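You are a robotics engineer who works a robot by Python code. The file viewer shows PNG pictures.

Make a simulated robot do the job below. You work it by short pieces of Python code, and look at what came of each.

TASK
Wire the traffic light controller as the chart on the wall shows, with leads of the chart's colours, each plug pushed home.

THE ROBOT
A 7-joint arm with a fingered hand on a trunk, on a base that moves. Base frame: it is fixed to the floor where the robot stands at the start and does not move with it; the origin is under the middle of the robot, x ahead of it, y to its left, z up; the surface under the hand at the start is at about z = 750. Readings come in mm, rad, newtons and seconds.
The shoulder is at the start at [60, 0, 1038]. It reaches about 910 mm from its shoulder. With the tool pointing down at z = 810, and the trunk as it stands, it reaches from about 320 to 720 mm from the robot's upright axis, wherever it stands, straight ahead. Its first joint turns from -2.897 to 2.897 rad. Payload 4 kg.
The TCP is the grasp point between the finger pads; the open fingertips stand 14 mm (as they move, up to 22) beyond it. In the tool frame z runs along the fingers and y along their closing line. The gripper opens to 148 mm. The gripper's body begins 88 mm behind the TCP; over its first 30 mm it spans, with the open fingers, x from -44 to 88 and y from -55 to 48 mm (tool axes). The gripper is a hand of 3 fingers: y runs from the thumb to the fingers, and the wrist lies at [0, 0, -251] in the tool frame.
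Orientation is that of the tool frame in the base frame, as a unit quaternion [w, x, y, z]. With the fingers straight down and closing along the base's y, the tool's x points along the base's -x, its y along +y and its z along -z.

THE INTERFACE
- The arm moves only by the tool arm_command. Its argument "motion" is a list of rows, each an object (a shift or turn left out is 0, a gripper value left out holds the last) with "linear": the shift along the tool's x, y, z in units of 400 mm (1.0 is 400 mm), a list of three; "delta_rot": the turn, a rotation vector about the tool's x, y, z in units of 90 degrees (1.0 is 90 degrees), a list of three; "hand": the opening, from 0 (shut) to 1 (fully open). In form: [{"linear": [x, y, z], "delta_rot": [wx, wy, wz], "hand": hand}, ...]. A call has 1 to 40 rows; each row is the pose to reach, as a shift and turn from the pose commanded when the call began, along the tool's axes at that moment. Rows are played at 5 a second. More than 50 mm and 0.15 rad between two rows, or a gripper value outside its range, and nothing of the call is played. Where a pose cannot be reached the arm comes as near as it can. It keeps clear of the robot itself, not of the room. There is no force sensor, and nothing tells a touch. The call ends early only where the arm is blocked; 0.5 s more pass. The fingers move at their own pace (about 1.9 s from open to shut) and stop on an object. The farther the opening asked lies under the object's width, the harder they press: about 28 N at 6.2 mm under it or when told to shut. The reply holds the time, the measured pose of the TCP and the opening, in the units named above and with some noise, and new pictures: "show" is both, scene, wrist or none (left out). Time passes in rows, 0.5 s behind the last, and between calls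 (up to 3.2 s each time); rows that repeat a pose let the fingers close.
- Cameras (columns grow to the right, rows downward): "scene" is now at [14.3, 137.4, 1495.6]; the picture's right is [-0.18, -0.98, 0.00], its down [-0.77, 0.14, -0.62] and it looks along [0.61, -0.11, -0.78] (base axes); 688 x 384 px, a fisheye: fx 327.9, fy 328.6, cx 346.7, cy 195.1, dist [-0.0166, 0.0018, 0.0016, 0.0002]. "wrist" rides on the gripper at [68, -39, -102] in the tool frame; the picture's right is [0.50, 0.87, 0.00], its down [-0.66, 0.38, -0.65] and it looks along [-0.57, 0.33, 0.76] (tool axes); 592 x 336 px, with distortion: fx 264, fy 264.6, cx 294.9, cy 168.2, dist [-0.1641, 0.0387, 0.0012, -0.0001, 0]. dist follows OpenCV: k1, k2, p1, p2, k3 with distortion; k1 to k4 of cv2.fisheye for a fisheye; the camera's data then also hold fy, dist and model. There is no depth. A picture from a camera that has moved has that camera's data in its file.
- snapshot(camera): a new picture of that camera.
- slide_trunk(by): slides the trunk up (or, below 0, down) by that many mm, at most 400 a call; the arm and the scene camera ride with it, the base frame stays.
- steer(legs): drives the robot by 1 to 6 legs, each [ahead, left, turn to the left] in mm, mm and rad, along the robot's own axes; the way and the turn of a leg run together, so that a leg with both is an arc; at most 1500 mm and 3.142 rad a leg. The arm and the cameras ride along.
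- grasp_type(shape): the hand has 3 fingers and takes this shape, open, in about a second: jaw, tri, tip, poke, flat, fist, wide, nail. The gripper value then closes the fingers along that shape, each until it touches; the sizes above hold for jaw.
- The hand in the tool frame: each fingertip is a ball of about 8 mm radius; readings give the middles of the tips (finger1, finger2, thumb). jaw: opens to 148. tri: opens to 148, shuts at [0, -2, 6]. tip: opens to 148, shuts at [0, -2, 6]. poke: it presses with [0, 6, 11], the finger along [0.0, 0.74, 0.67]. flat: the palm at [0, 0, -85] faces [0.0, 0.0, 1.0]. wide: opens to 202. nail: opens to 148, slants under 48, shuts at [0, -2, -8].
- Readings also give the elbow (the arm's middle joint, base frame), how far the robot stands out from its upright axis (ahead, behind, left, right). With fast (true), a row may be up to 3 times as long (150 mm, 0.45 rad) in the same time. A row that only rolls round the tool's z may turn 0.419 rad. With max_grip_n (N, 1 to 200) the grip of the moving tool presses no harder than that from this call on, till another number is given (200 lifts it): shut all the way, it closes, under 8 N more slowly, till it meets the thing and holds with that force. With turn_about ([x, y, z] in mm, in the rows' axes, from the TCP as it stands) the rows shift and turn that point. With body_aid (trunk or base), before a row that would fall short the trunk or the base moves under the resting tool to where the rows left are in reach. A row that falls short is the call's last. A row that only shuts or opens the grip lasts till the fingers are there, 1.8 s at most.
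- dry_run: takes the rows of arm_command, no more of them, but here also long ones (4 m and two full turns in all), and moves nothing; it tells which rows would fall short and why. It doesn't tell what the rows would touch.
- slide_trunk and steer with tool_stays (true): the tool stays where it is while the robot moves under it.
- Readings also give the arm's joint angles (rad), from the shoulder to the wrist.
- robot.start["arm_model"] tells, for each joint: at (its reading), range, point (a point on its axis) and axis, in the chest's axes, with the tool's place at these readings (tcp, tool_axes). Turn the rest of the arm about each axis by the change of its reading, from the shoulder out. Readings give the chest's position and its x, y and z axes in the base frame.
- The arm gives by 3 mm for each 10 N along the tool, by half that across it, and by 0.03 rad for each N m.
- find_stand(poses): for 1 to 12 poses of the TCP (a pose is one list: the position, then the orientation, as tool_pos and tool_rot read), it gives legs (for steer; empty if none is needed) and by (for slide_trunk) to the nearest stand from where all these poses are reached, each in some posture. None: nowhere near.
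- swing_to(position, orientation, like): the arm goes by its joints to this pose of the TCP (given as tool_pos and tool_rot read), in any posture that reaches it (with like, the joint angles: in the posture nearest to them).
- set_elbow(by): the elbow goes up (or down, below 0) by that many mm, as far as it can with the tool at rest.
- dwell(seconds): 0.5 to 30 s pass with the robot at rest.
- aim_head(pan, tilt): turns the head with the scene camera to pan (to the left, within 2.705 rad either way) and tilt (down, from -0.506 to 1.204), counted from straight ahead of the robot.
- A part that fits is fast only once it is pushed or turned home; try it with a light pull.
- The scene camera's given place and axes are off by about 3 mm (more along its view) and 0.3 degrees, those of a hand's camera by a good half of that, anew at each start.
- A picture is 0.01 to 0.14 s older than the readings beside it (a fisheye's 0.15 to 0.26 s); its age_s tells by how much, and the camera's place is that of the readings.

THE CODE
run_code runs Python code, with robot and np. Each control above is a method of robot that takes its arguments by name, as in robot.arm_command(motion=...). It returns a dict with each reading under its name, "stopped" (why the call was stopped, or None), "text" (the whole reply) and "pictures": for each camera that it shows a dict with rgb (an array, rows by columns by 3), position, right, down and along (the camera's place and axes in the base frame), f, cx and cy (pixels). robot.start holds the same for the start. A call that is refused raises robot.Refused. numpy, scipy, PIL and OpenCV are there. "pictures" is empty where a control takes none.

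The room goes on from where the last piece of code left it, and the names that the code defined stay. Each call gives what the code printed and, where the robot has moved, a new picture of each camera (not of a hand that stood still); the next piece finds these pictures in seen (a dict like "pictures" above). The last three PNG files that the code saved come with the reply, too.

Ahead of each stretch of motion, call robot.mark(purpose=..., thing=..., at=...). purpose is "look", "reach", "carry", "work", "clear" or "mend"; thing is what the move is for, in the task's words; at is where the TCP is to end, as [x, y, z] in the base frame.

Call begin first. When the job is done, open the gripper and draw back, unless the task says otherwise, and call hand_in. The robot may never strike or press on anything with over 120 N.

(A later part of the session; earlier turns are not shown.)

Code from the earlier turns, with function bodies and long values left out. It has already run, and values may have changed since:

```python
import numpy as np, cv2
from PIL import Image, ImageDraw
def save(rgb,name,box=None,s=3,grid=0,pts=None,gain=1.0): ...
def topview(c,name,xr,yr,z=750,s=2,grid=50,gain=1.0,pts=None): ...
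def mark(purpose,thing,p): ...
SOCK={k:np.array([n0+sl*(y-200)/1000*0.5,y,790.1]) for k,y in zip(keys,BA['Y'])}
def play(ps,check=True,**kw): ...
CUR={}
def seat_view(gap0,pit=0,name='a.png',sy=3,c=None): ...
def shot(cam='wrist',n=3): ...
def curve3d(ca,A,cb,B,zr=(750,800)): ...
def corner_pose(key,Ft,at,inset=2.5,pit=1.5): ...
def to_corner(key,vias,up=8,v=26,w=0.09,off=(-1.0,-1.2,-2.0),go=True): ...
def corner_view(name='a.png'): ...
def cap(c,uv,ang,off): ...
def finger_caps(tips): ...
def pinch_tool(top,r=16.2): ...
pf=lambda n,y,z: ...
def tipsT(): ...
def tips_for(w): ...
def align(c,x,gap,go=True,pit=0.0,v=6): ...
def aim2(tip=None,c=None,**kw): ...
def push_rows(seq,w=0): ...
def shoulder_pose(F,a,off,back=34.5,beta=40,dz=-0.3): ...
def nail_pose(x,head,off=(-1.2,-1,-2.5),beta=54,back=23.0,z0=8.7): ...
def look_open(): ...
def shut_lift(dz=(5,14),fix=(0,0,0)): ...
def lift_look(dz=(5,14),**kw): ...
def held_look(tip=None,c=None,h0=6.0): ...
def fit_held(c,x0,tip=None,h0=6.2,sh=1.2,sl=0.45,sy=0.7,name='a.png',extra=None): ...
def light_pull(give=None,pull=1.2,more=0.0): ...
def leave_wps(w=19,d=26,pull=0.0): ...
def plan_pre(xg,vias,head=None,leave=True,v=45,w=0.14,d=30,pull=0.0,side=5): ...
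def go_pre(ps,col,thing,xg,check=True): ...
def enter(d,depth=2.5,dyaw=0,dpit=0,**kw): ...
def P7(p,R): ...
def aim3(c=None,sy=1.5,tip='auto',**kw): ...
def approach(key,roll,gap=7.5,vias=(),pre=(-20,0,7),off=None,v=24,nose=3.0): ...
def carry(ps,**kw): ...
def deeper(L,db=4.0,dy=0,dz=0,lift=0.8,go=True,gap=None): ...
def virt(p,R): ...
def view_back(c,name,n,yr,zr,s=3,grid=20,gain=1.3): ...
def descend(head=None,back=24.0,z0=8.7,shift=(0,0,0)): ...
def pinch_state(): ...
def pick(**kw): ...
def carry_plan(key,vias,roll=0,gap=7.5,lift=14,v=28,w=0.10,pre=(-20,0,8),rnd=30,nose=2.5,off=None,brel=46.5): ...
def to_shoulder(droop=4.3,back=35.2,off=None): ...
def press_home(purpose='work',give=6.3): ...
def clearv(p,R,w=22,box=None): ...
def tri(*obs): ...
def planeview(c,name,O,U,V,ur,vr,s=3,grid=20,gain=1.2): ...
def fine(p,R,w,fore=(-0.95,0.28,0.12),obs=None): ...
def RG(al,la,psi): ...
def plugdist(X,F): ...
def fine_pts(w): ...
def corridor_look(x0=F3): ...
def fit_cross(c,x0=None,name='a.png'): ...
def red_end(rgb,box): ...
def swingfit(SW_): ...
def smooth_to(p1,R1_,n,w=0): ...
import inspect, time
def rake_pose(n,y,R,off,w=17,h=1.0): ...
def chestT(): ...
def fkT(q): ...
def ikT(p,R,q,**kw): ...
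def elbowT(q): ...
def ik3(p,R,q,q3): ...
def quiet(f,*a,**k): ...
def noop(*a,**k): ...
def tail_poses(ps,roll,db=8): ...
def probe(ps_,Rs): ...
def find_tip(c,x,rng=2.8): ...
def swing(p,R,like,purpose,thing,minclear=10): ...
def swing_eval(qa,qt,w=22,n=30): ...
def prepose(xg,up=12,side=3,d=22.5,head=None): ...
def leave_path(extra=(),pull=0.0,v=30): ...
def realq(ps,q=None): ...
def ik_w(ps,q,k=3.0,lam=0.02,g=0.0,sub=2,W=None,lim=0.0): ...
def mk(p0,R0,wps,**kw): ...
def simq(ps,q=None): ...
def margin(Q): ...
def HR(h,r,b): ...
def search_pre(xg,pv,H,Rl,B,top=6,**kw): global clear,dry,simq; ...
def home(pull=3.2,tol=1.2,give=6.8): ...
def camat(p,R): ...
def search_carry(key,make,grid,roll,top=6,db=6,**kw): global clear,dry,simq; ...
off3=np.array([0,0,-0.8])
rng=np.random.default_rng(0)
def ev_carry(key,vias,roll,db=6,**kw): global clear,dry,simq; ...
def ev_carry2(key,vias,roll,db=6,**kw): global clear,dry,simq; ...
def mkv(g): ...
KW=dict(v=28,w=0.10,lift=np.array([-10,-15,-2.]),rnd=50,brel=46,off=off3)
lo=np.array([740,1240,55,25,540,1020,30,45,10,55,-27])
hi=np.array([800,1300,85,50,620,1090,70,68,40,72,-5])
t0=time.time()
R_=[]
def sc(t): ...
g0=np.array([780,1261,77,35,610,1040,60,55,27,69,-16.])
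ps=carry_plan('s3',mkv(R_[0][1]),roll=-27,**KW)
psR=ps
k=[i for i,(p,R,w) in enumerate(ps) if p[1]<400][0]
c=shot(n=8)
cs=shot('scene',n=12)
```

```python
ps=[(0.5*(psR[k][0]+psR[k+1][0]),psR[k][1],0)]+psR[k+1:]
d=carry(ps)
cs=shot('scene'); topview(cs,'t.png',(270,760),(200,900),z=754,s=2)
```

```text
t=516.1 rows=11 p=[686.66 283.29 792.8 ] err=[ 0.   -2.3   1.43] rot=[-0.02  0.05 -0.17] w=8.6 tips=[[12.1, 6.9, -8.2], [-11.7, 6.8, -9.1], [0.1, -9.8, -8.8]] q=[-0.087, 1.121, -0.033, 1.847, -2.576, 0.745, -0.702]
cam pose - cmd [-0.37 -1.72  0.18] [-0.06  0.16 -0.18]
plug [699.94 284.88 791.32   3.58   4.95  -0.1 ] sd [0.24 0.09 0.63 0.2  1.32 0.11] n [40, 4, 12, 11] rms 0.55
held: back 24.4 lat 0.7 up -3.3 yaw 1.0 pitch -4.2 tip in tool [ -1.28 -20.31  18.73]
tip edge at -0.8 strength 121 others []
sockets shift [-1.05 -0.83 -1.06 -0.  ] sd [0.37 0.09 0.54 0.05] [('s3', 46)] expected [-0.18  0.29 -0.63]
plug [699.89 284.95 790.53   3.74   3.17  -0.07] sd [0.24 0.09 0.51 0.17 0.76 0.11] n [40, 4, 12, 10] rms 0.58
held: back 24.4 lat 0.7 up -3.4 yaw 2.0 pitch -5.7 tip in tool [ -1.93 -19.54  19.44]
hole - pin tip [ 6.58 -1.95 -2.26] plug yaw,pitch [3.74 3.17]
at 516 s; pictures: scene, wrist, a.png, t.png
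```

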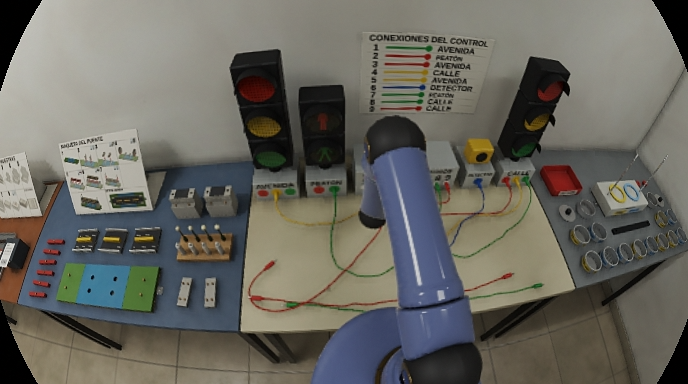

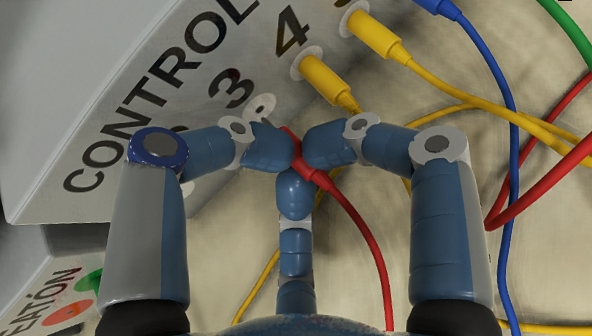

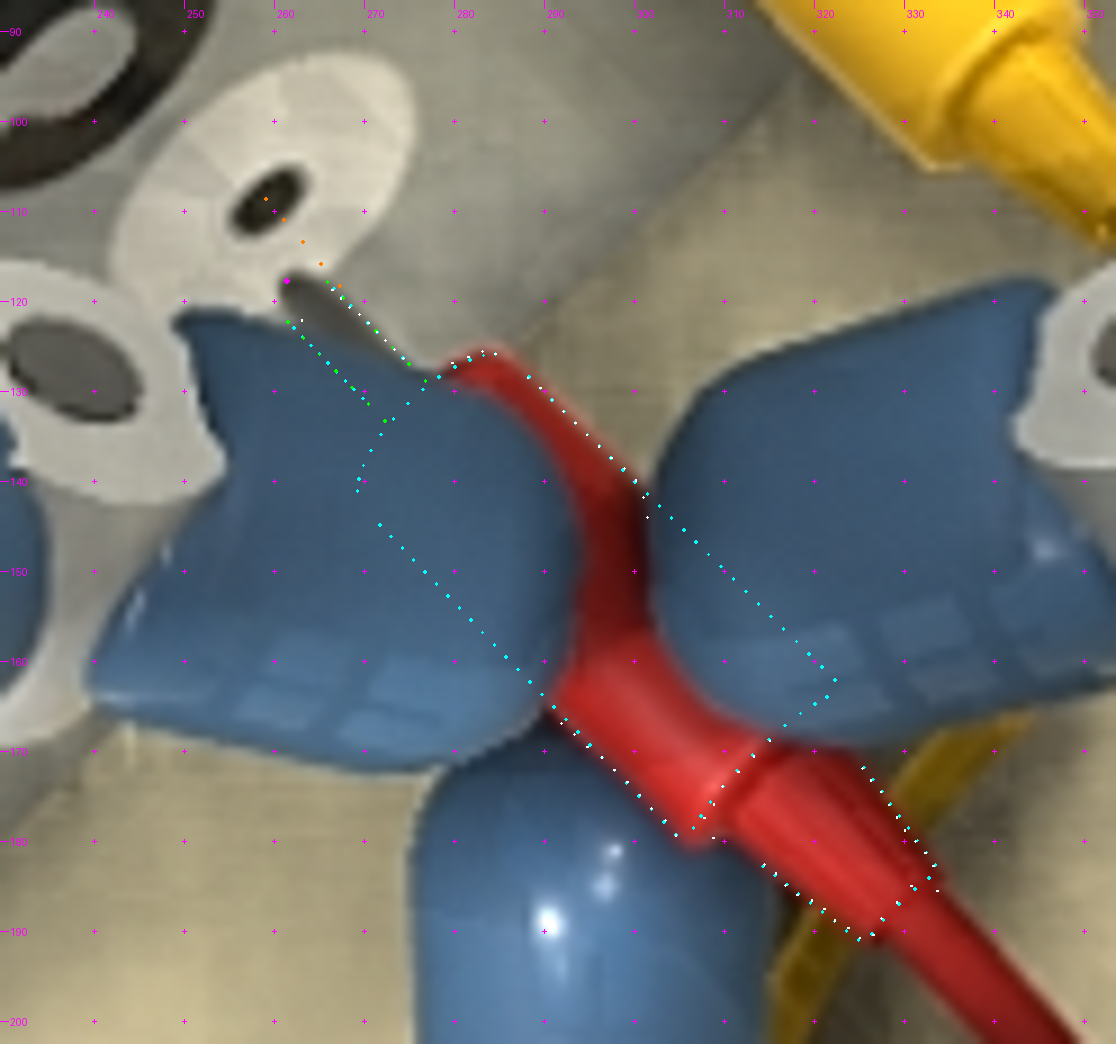

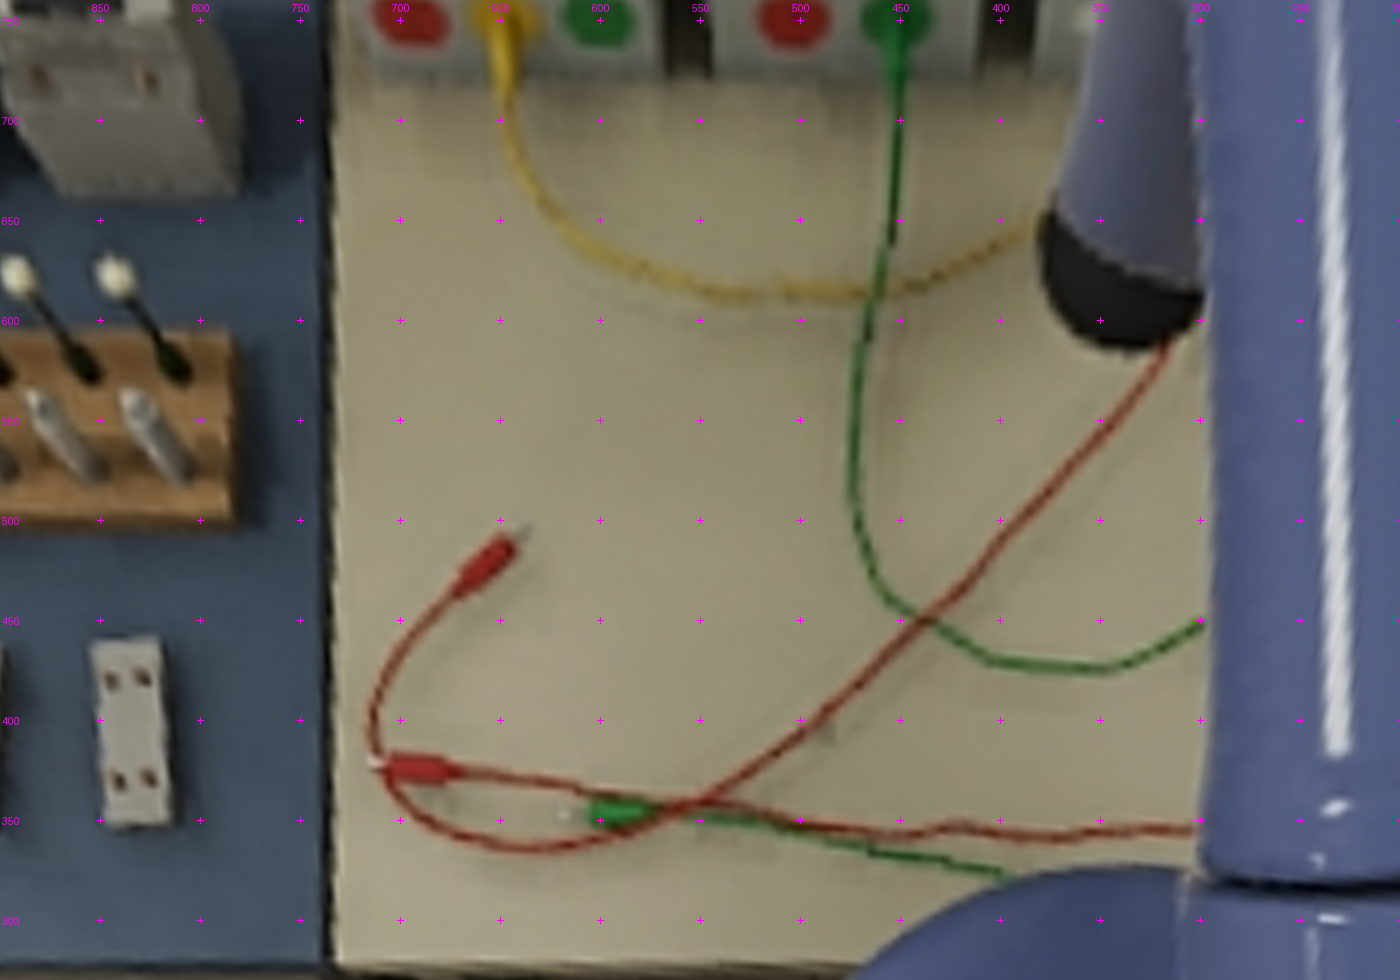

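```python
d=enter(d,depth=2.4,dyaw=-3.3,dpit=-1.5,sy=2)
```

```text
clear: [(6.8, 'CTL', 'th.1', 0), (9.7, 's4', 'f1.0', 0)]
t=516.9 rows=3 p=[694.33 283.86 790.6 ] err=[-1.24 -1.37  0.77] rot=[-0.01 -0.14 -0.13] w=8.7 tips=[[12.1, 6.9, -8.2], [-11.7, 6.8, -9.1], [0.1, -9.8, -8.8]] q=[-0.122, 1.131, -0.054, 1.784, -2.447, 0.679, -0.763]
cam pose - cmd [ 0.01 -1.39 -0.82] [ 0.07 -0.12 -0.  ]
sockets shift [-0.4  -0.74 -1.47 -0.01] sd [0.37 0.1  0.62 0.05] [('s3', 28)] expected [ 0.62 -0.01 -0.79]
plug [709.12 283.87 789.01  -0.32   4.44  -0.18] sd [0.23 0.09 0.64 0.21 1.36 0.11] n [40, 5, 12, 14] rms 0.63
held: back 24.3 lat 0.7 up -3.1 yaw 0.0 pitch -4.0 tip in tool [ -0.58 -20.5   18.35]
hole - pin tip [-2.    0.22 -1.46] plug yaw,pitch [-0.32  4.44]
at 517 s; pictures: scene, wrist, a.png
```

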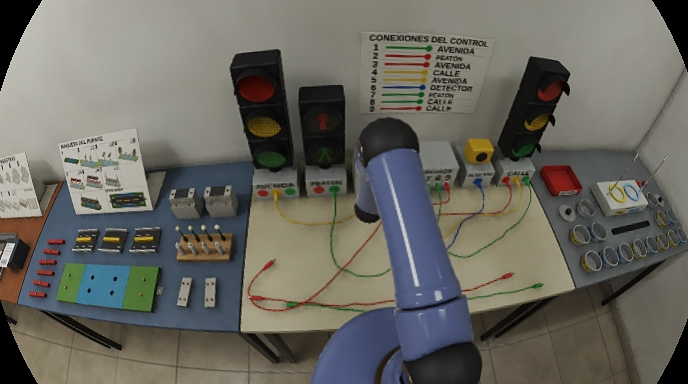

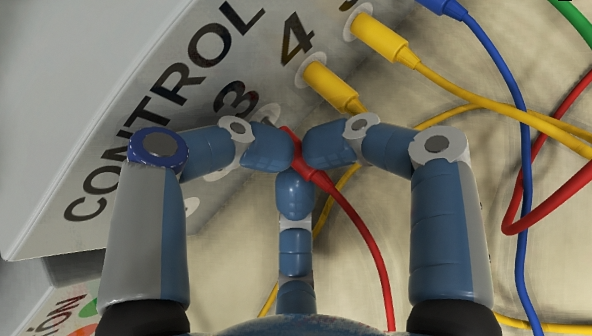

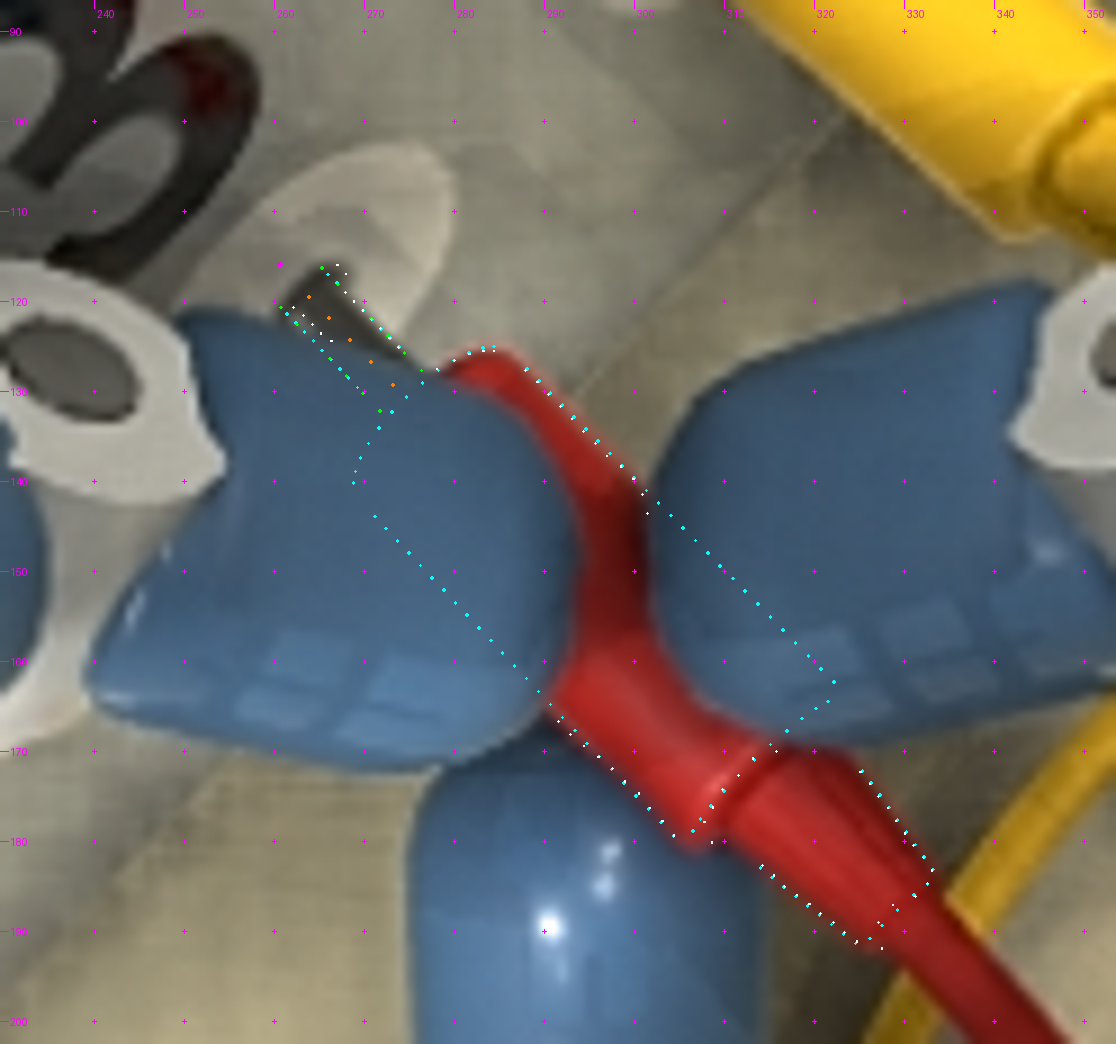

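```python
x=deeper(6.4,7,0.1,-0.3,lift=0.8)
```

```text
clear: [(4.4, 'CTL', 'th.1', 0), (6.8, 's4', 'f1.1', 0), (32.5, 's5', 'f1.1', 0)]
t=518.2 rows=3 p=[700.45 285.47 790.1 ] err=[-1.23 -0.38 -1.24] rot=[-0.02  0.    0.08] w=9.1 tips=[[11.2, 5.1, -8.6], [-12.3, 6.4, -9.4], [0.0, -7.4, -10.7]] q=[-0.08, 1.168, -0.026, 1.812, -2.623, 0.829, -0.641]
cam pose - cmd [-1.5  -1.18 -0.37] [0.13 0.12 0.17]
sockets shift [-1.13 -0.71 -0.28 -0.01] sd [0.43 0.1  0.63 0.06] [('s3', 25)] expected [-0.14 -0.4   0.43]
plug [714.32 284.2  789.25  -1.53   4.71  -0.06] sd [0.5  0.13 0.58 0.35 2.08 0.13] n [33, 7, 11, 8] rms 0.46
pin depth 7.95 yaw -1.5 pitch 4.7
  tip behind front 23.4 offset [-1.06 -9.18  9.85] dist 13.5
  tip behind front 25.5 offset [ 0.39 11.59 -0.97] dist 11.6
  tip behind front 16.8 offset [-1.02  5.73 14.22] dist 15.4
at 518 s; pictures: scene, wrist, a.png
```

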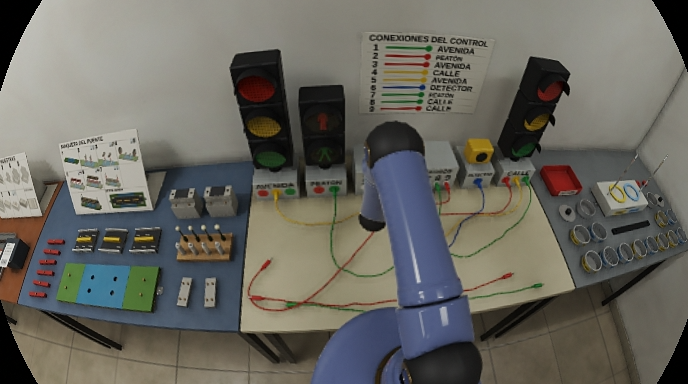

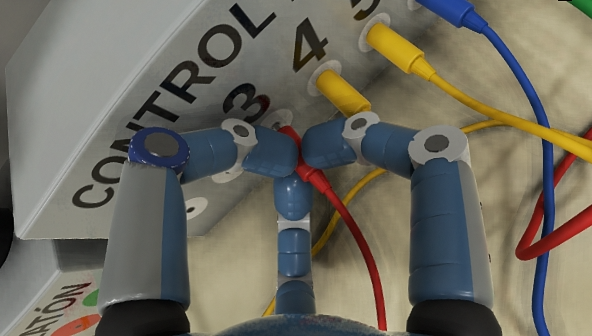

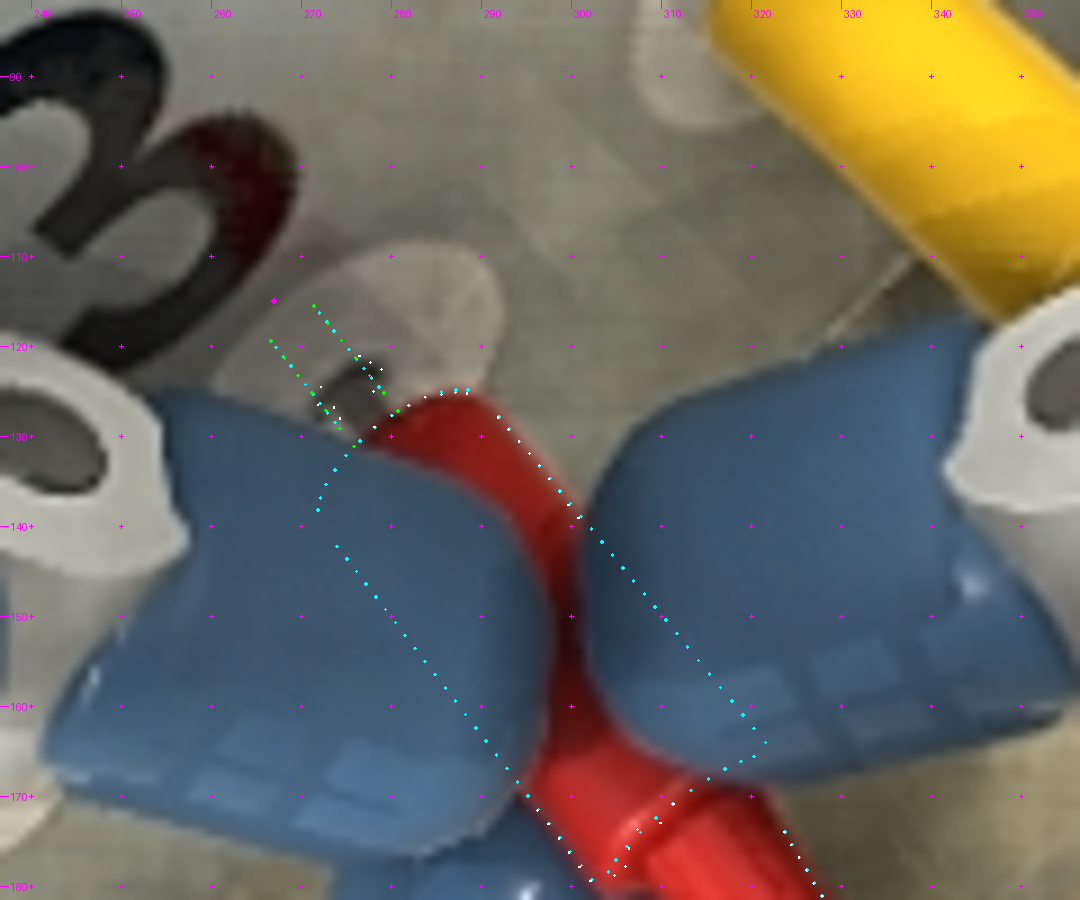

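```python
CUR['xs'][3]=-4.0
home()
```

```text
clear: [(3.3, 'CTL', 'th.1', 0), (5.4, 's4', 'f1.0', 0), (31.8, 's5', 'f1.1', 1)]
t=519.6 rows=3 p=[690.14 287.44 787.6 ] err=[-0.1   0.75  0.22] rot=[-0.23 -0.32 -0.13] w=16.4 tips=[[13.6, 7.1, -8.4], [-15.6, 8.5, -8.5], [-0.1, -14.7, -9.0]] q=[-0.077, 1.159, -0.028, 1.847, -2.656, 0.834, -0.637]
cam pose - cmd [-1.08  0.28 -0.93] [-0.07 -0.16 -0.14]
sockets shift [ 0.77  0.4  -0.17 -0.03] sd [0.48 0.19 0.6  0.06] [('s3', 35)] expected [-0.49 -0.23 -0.57]
plug [712.35 284.96 789.33  -1.39   3.43  -0.1 ] sd [0.55 0.13 0.65 0.37 1.43 0.13] n [40, 13, 14, 10] rms 0.62
pin depth 4.09 yaw -1.4 pitch 3.4
  tip behind front 33.7 offset [ -0.58 -10.91   5.27] dist 12.1
  tip behind front 36.1 offset [ 0.88 14.58 -8.78] dist 17.0
  tip behind front 20.1 offset [-0.58  9.37 13.47] dist 16.4
shoulder ok False 34.9 [ 0.12  0.73 -1.72]
at 520 s; pictures: scene, wrist, b.png
```

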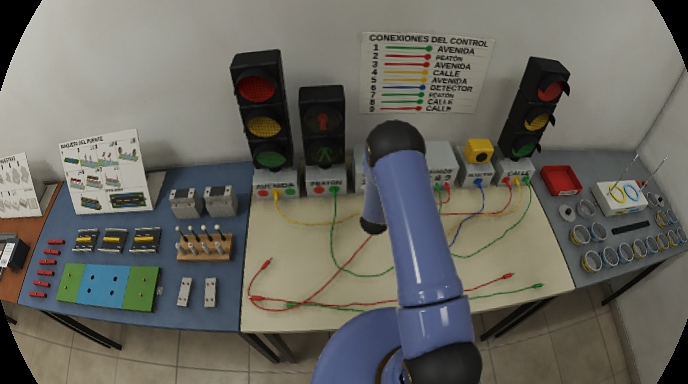

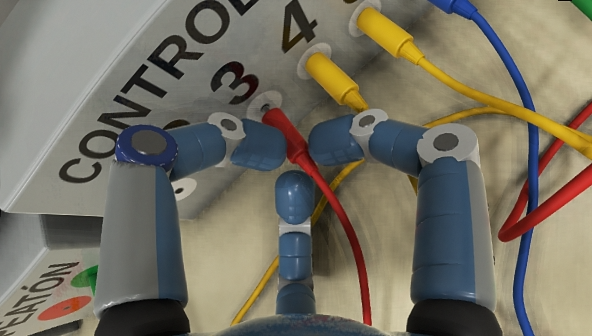

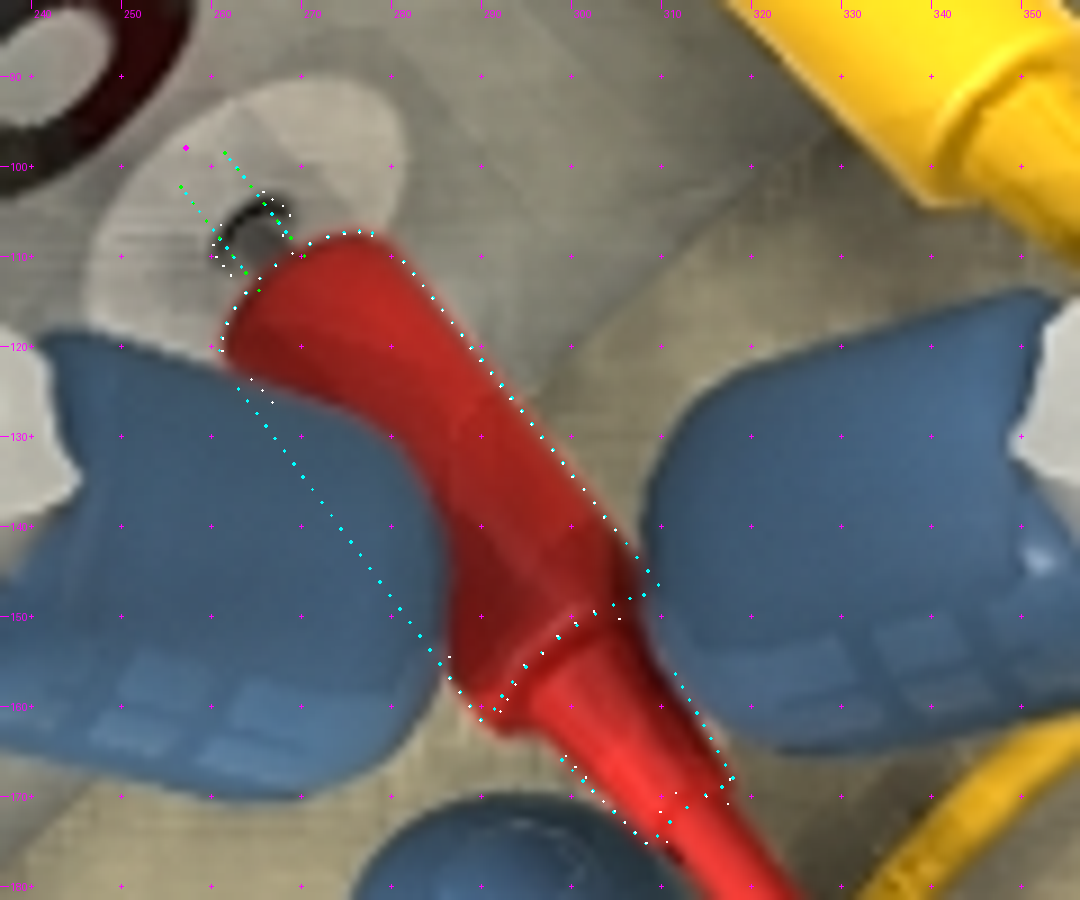

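```python
import inspect
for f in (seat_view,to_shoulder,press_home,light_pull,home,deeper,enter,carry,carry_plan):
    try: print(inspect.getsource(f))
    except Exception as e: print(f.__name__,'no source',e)
print({k:v for k,v in CUR.items() if k not in ('ca','c')}.keys())
```

```text
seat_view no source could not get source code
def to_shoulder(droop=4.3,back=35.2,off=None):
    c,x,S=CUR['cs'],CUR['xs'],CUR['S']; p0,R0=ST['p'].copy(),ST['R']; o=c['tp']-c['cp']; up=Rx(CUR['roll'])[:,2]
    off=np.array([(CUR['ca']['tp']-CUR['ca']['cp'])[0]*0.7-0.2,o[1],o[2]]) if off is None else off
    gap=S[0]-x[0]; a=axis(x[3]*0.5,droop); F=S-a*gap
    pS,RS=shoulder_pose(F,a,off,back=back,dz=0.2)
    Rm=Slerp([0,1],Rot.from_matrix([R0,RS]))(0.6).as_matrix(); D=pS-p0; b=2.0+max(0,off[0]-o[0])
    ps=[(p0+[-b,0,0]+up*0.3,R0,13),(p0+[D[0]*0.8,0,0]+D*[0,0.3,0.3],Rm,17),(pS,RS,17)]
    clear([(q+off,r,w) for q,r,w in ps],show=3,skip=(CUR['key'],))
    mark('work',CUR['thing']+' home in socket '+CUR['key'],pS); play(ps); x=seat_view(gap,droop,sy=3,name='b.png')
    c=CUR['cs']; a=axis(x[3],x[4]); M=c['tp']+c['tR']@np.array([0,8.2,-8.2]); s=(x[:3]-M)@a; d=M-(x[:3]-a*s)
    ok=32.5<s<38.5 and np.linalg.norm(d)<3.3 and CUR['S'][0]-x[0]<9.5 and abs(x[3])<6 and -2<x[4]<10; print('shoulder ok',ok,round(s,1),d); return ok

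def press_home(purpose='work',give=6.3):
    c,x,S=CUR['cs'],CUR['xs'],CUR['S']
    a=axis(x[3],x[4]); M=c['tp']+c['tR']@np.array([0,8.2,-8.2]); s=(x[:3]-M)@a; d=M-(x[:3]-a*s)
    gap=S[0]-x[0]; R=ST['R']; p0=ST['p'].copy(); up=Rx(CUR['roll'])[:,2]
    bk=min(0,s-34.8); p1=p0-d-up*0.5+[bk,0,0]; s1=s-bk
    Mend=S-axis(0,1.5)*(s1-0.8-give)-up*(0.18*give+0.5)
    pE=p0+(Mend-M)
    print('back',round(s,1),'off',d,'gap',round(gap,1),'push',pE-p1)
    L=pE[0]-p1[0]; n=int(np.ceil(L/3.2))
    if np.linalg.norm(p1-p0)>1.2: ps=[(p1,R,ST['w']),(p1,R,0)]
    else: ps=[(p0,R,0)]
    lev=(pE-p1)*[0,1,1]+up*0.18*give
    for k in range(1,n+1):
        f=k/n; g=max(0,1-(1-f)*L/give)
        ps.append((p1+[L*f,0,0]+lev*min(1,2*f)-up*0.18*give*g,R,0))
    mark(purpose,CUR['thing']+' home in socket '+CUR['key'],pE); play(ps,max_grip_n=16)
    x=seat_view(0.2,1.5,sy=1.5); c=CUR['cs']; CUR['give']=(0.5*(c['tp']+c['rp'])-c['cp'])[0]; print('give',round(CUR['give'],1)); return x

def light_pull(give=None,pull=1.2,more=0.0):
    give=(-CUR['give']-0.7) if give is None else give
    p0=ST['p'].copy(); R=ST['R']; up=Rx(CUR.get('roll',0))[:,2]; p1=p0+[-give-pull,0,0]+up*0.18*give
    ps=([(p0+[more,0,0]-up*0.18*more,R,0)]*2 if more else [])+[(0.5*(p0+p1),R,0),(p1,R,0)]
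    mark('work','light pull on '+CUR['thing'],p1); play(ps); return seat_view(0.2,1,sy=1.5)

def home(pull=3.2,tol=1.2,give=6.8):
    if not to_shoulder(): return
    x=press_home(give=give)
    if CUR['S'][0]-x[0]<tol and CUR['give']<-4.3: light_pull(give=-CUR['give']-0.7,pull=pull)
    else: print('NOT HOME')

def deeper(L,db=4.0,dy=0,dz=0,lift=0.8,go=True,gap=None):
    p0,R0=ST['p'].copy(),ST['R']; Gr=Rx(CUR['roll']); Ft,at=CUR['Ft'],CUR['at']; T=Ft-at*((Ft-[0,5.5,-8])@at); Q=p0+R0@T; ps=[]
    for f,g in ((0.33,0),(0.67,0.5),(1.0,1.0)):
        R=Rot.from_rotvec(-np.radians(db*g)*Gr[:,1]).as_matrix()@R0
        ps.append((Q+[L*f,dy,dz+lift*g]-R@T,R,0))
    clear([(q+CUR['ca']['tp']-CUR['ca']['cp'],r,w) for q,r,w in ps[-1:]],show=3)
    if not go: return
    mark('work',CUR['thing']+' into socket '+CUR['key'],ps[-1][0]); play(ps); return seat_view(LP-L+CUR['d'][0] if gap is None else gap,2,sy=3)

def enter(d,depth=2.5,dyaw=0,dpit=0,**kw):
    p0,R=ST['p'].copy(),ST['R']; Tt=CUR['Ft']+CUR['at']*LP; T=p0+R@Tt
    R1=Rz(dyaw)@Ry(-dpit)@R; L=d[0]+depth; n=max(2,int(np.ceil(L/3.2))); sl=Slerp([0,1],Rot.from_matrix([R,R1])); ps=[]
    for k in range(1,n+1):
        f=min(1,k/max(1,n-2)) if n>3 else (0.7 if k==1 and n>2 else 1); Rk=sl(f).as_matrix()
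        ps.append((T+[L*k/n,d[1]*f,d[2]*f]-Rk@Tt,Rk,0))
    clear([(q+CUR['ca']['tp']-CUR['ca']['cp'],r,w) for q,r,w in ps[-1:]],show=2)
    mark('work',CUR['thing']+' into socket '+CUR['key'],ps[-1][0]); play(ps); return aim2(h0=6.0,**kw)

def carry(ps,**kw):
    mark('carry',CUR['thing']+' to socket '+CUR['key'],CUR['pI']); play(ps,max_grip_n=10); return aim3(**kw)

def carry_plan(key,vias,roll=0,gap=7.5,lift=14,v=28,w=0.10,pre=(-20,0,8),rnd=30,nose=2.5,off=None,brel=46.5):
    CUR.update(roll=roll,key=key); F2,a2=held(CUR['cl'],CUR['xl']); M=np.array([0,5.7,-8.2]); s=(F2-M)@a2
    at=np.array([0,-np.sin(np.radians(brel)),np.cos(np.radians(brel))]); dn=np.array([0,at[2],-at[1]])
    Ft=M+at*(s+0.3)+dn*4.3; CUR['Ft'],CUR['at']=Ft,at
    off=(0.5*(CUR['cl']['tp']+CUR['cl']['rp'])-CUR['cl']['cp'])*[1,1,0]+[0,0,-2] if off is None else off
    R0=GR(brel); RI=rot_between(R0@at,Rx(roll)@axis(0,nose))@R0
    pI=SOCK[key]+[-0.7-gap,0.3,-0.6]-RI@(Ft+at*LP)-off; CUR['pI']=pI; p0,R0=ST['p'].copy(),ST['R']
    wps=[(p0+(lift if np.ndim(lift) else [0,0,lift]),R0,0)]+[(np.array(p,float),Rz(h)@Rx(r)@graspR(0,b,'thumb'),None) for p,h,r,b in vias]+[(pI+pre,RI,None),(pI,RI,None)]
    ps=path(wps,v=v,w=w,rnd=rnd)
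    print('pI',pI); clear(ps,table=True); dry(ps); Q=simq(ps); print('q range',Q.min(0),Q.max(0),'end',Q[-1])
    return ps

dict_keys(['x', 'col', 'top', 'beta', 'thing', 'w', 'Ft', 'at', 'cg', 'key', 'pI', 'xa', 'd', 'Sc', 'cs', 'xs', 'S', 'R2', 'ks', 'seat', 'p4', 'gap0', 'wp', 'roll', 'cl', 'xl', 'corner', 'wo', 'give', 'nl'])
at 520 s; pictures: none, as the robot has not moved
```

```python
x=seat_view(6.5,4.3,sy=3); print(x,CUR['S'],SOCK['s3'])
Image.fromarray(CUR['cs']['rgb']).resize((1184,672),Image.LANCZOS).save('w.png')
```

```text
cam pose - cmd [-1.08  0.28 -0.93] [-0.07 -0.16 -0.14]
sockets shift [0.14 0.04 0.04 0.01] sd [0.51 0.21 0.61 0.06] [('s3', 34)] expected [-0.49 -0.23 -0.57]
plug [712.28 284.81 789.5   -1.68   3.41  -0.21] sd [0.54 0.12 0.65 0.33 1.41 0.12] n [42, 13, 13, 10] rms 0.61
pin depth 4.65 yaw -1.7 pitch 3.4
  tip behind front 33.6 offset [ -0.62 -10.92   5.08] dist 12.1
  tip behind front 36.1 offset [ 0.96 14.55 -8.96] dist 17.1
  tip behind front 20.1 offset [-0.52  9.42 13.29] dist 16.3
[712.28 284.81 789.5   -1.68   3.41  -0.21] [721.62 284.79 790.14] [721.47 284.75 790.1 ]
Traceback (most recent call last):
  File "code336", line 2, in <module>
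    Image.fromarray(CUR['cs']['rgb']).resize((1184,672),Image.LANCZOS).save('w.png')
    ~~~~~~~~~~~~~~~^^^^^^^^^^^^^^^^^^
TypeError: Cannot handle this data type: (1, 1, 3), <f4
at 520 s; pictures: a.png
```

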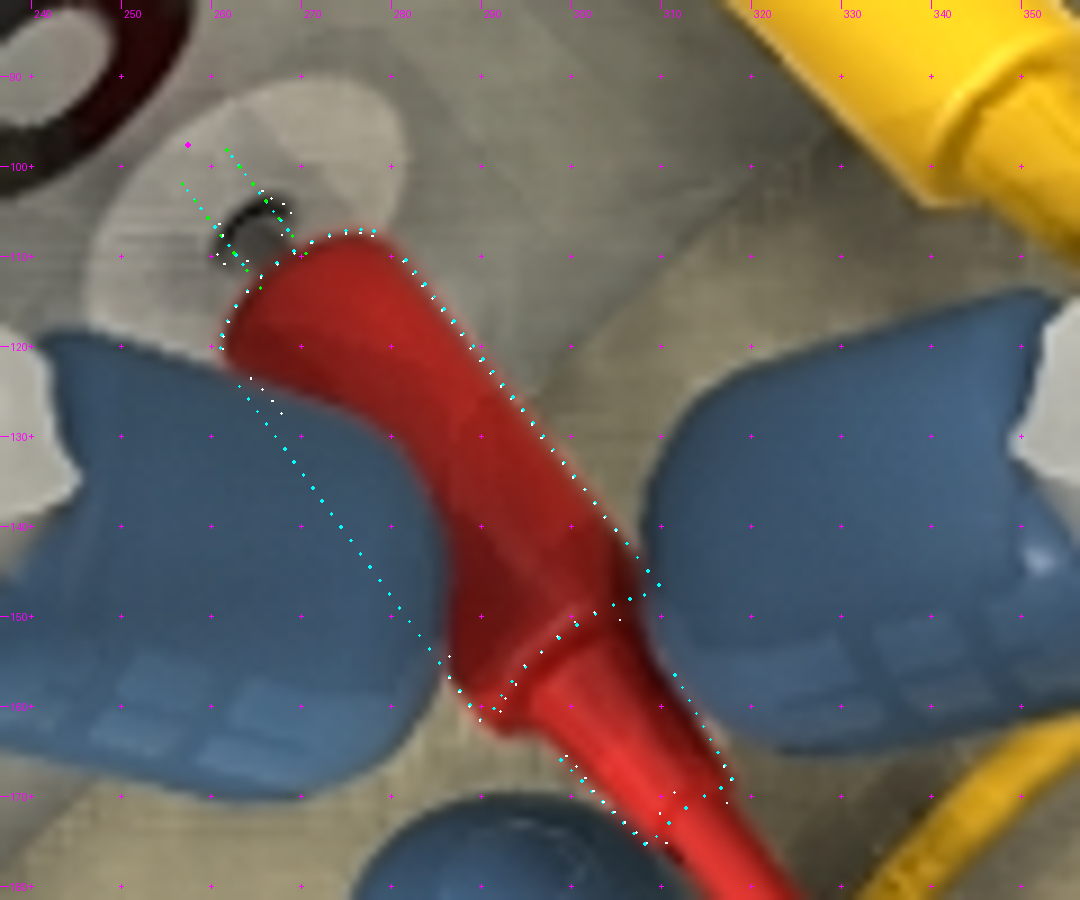

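```python
x=press_home(give=6.0); print(CUR['S'][0]-x[0])
```

```text
back 34.9 off [ 0.13  0.71 -1.9 ] gap 9.3 push [16.07 -1.54  1.02]
t=522.2 rows=8 p=[699.35 285.28 790.7 ] err=[-6.82  1.05  0.84] rot=[-0.07  0.39 -0.25] w=8.1 tips=[[11.3, 6.9, -8.1], [-11.0, 8.2, -8.6], [-0.1, -7.2, -11.6]] q=[-0.075, 1.154, -0.035, 1.817, -2.644, 0.787, -0.656]
cam pose - cmd [-7.71  0.47  1.03] [ 0.02  0.37 -0.23]
sockets shift [-0.52 -0.22 -0.07 -0.01] sd [0.41 0.1  0.61 0.05] [('s3', 26)] expected [-0.44 -0.29  0.09]
plug [720.89 284.15 789.87   0.62   2.38  -0.14] sd [0.47 0.14 0.56 0.48 2.56 0.15] n [30, 13, 4, 2] rms 0.47
pin depth 13.94 yaw 0.6 pitch 2.4
  tip behind front 32.9 offset [-0.21 -9.17  7.51] dist 11.9
  tip behind front 34.3 offset [ 0.02 10.42 -3.14] dist 10.9
  tip behind front 26.0 offset [-0.64  6.81 13.64] dist 15.3
give -7.3
0.058935616936764745
at 522 s; pictures: scene, wrist, a.png
```

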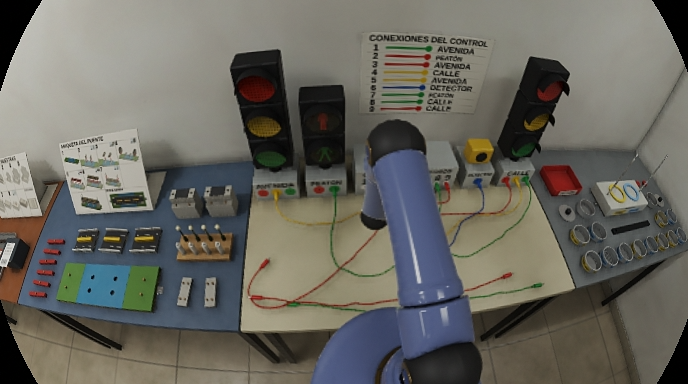

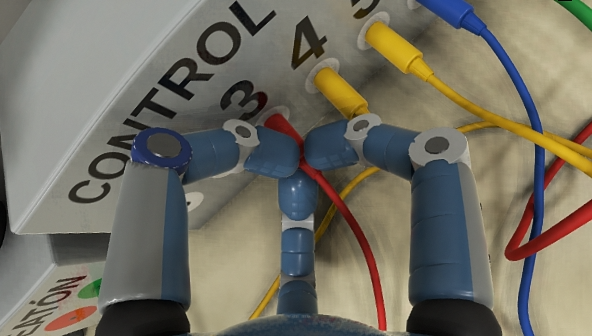

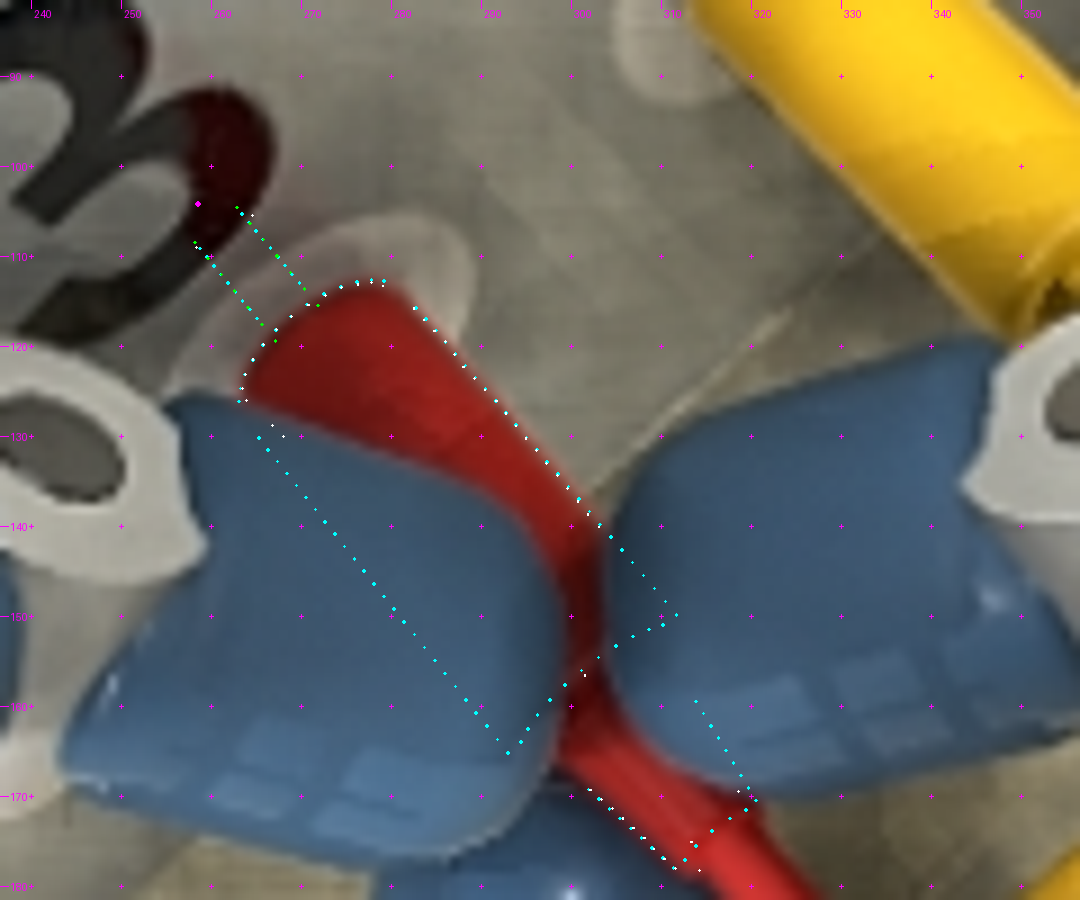

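```python
x=light_pull(give=-CUR['give']-0.7,pull=3.2); print(CUR['S'][0]-x[0])
cs=shot('scene'); topview(cs,'t.png',(270,760),(-320,780),z=754,s=1.4)
```

```text
t=523.3 rows=2 p=[695.13 284.58 790.5 ] err=[-1.28 -0.17 -0.41] rot=[-0.01  0.05 -0.17] w=6.3 tips=[[9.0, 4.8, -8.9], [-9.3, 5.3, -9.6], [0.1, -4.1, -13.2]] q=[-0.077, 1.152, -0.033, 1.833, -2.649, 0.806, -0.648]
cam pose - cmd [-1.47  0.07 -0.27] [ 0.05  0.1  -0.16]
sockets shift [-0.81  0.21 -0.73 -0.03] sd [0.41 0.1  0.59 0.05] [('s3', 27)] expected [-0.09  0.12  0.07]
plug [720.24 284.84 789.3    0.64  -6.88  -0.1 ] sd [0.55 0.14 0.64 0.59 2.04 0.16] n [27, 13, 1, 4] rms 0.56
pin depth 13.58 yaw 0.6 pitch -6.9
  tip behind front 35.9 offset [ 0.43 -6.68  2.97] dist 7.3
  tip behind front 35.6 offset [-0.74  9.66 -5.22] dist 11.0
  tip behind front 33.9 offset [0.87 5.56 7.72] dist 9.6
0.41613982257899806
at 523 s; pictures: scene, wrist, a.png, t.png
```

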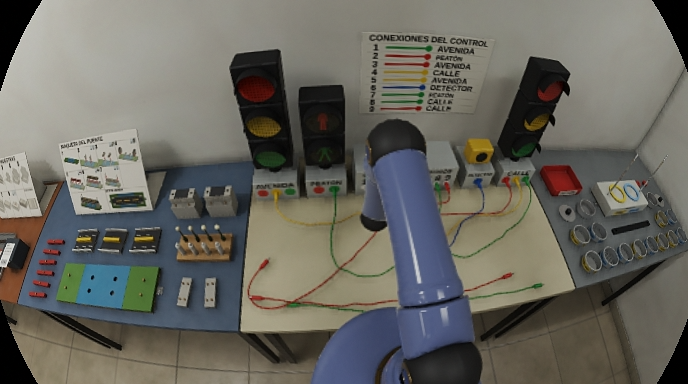

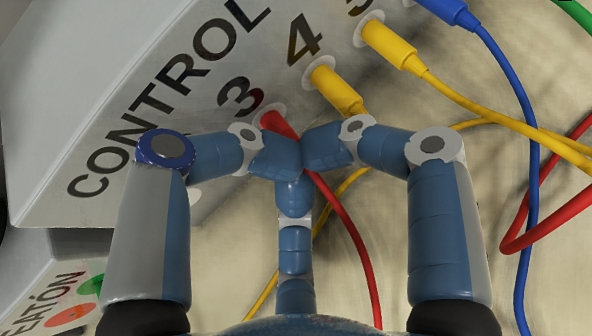

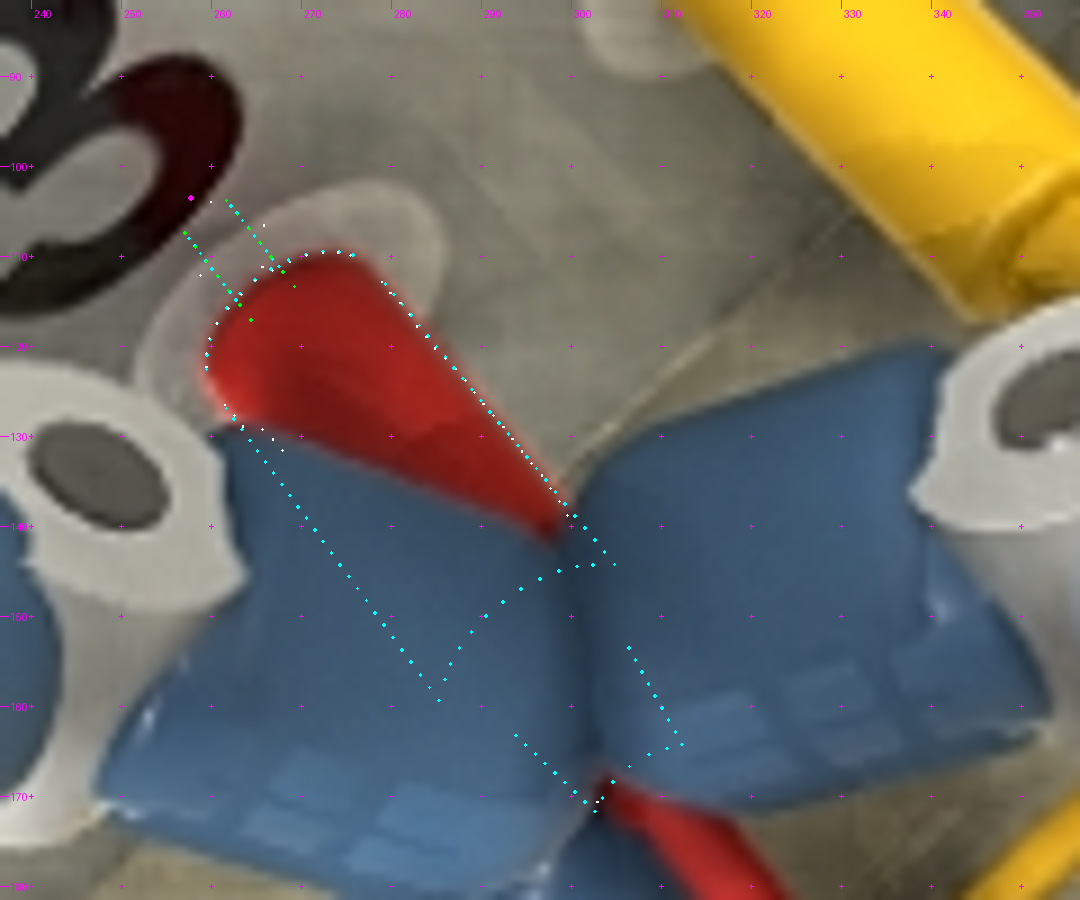

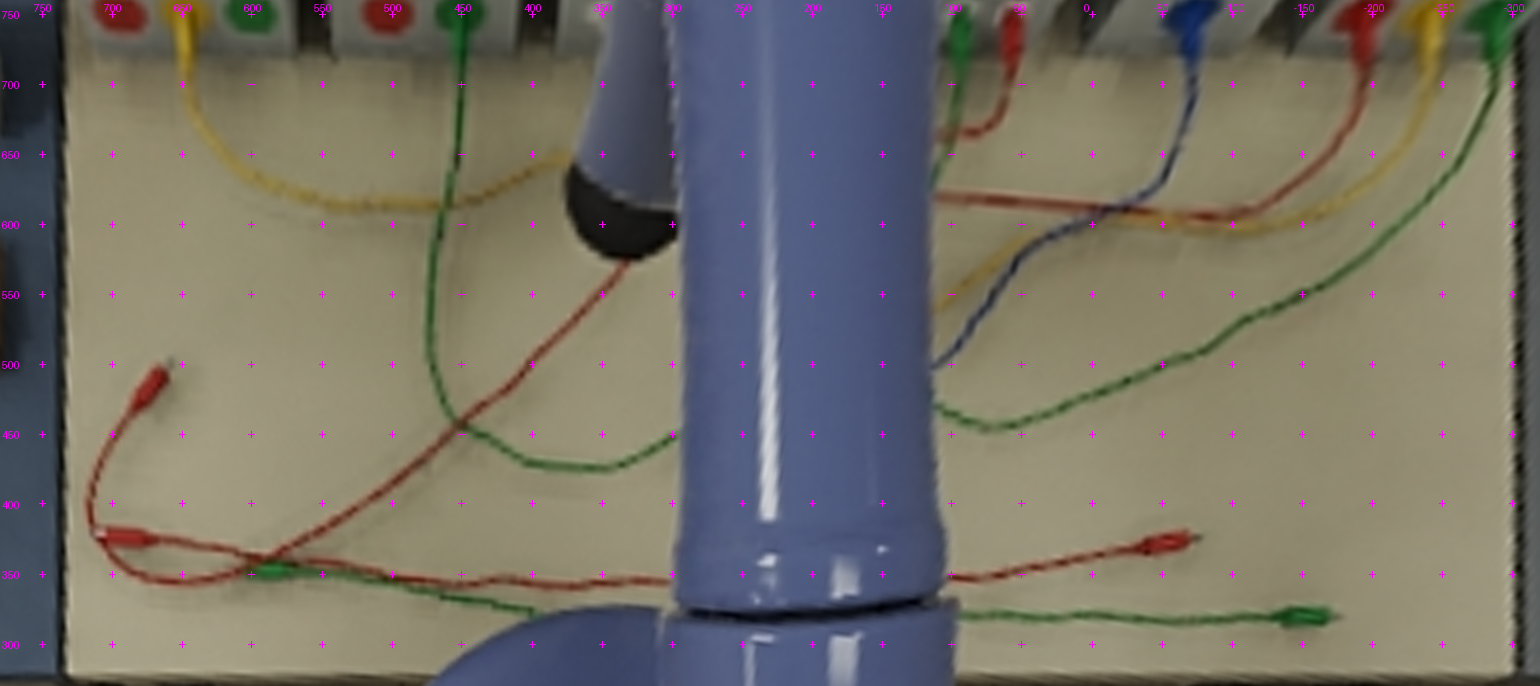

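```python
cs=shot('scene'); topview(cs,'t.png',(320,560),(520,760),z=756,s=4.2)
```

```text
at 523 s; pictures: t.png
```

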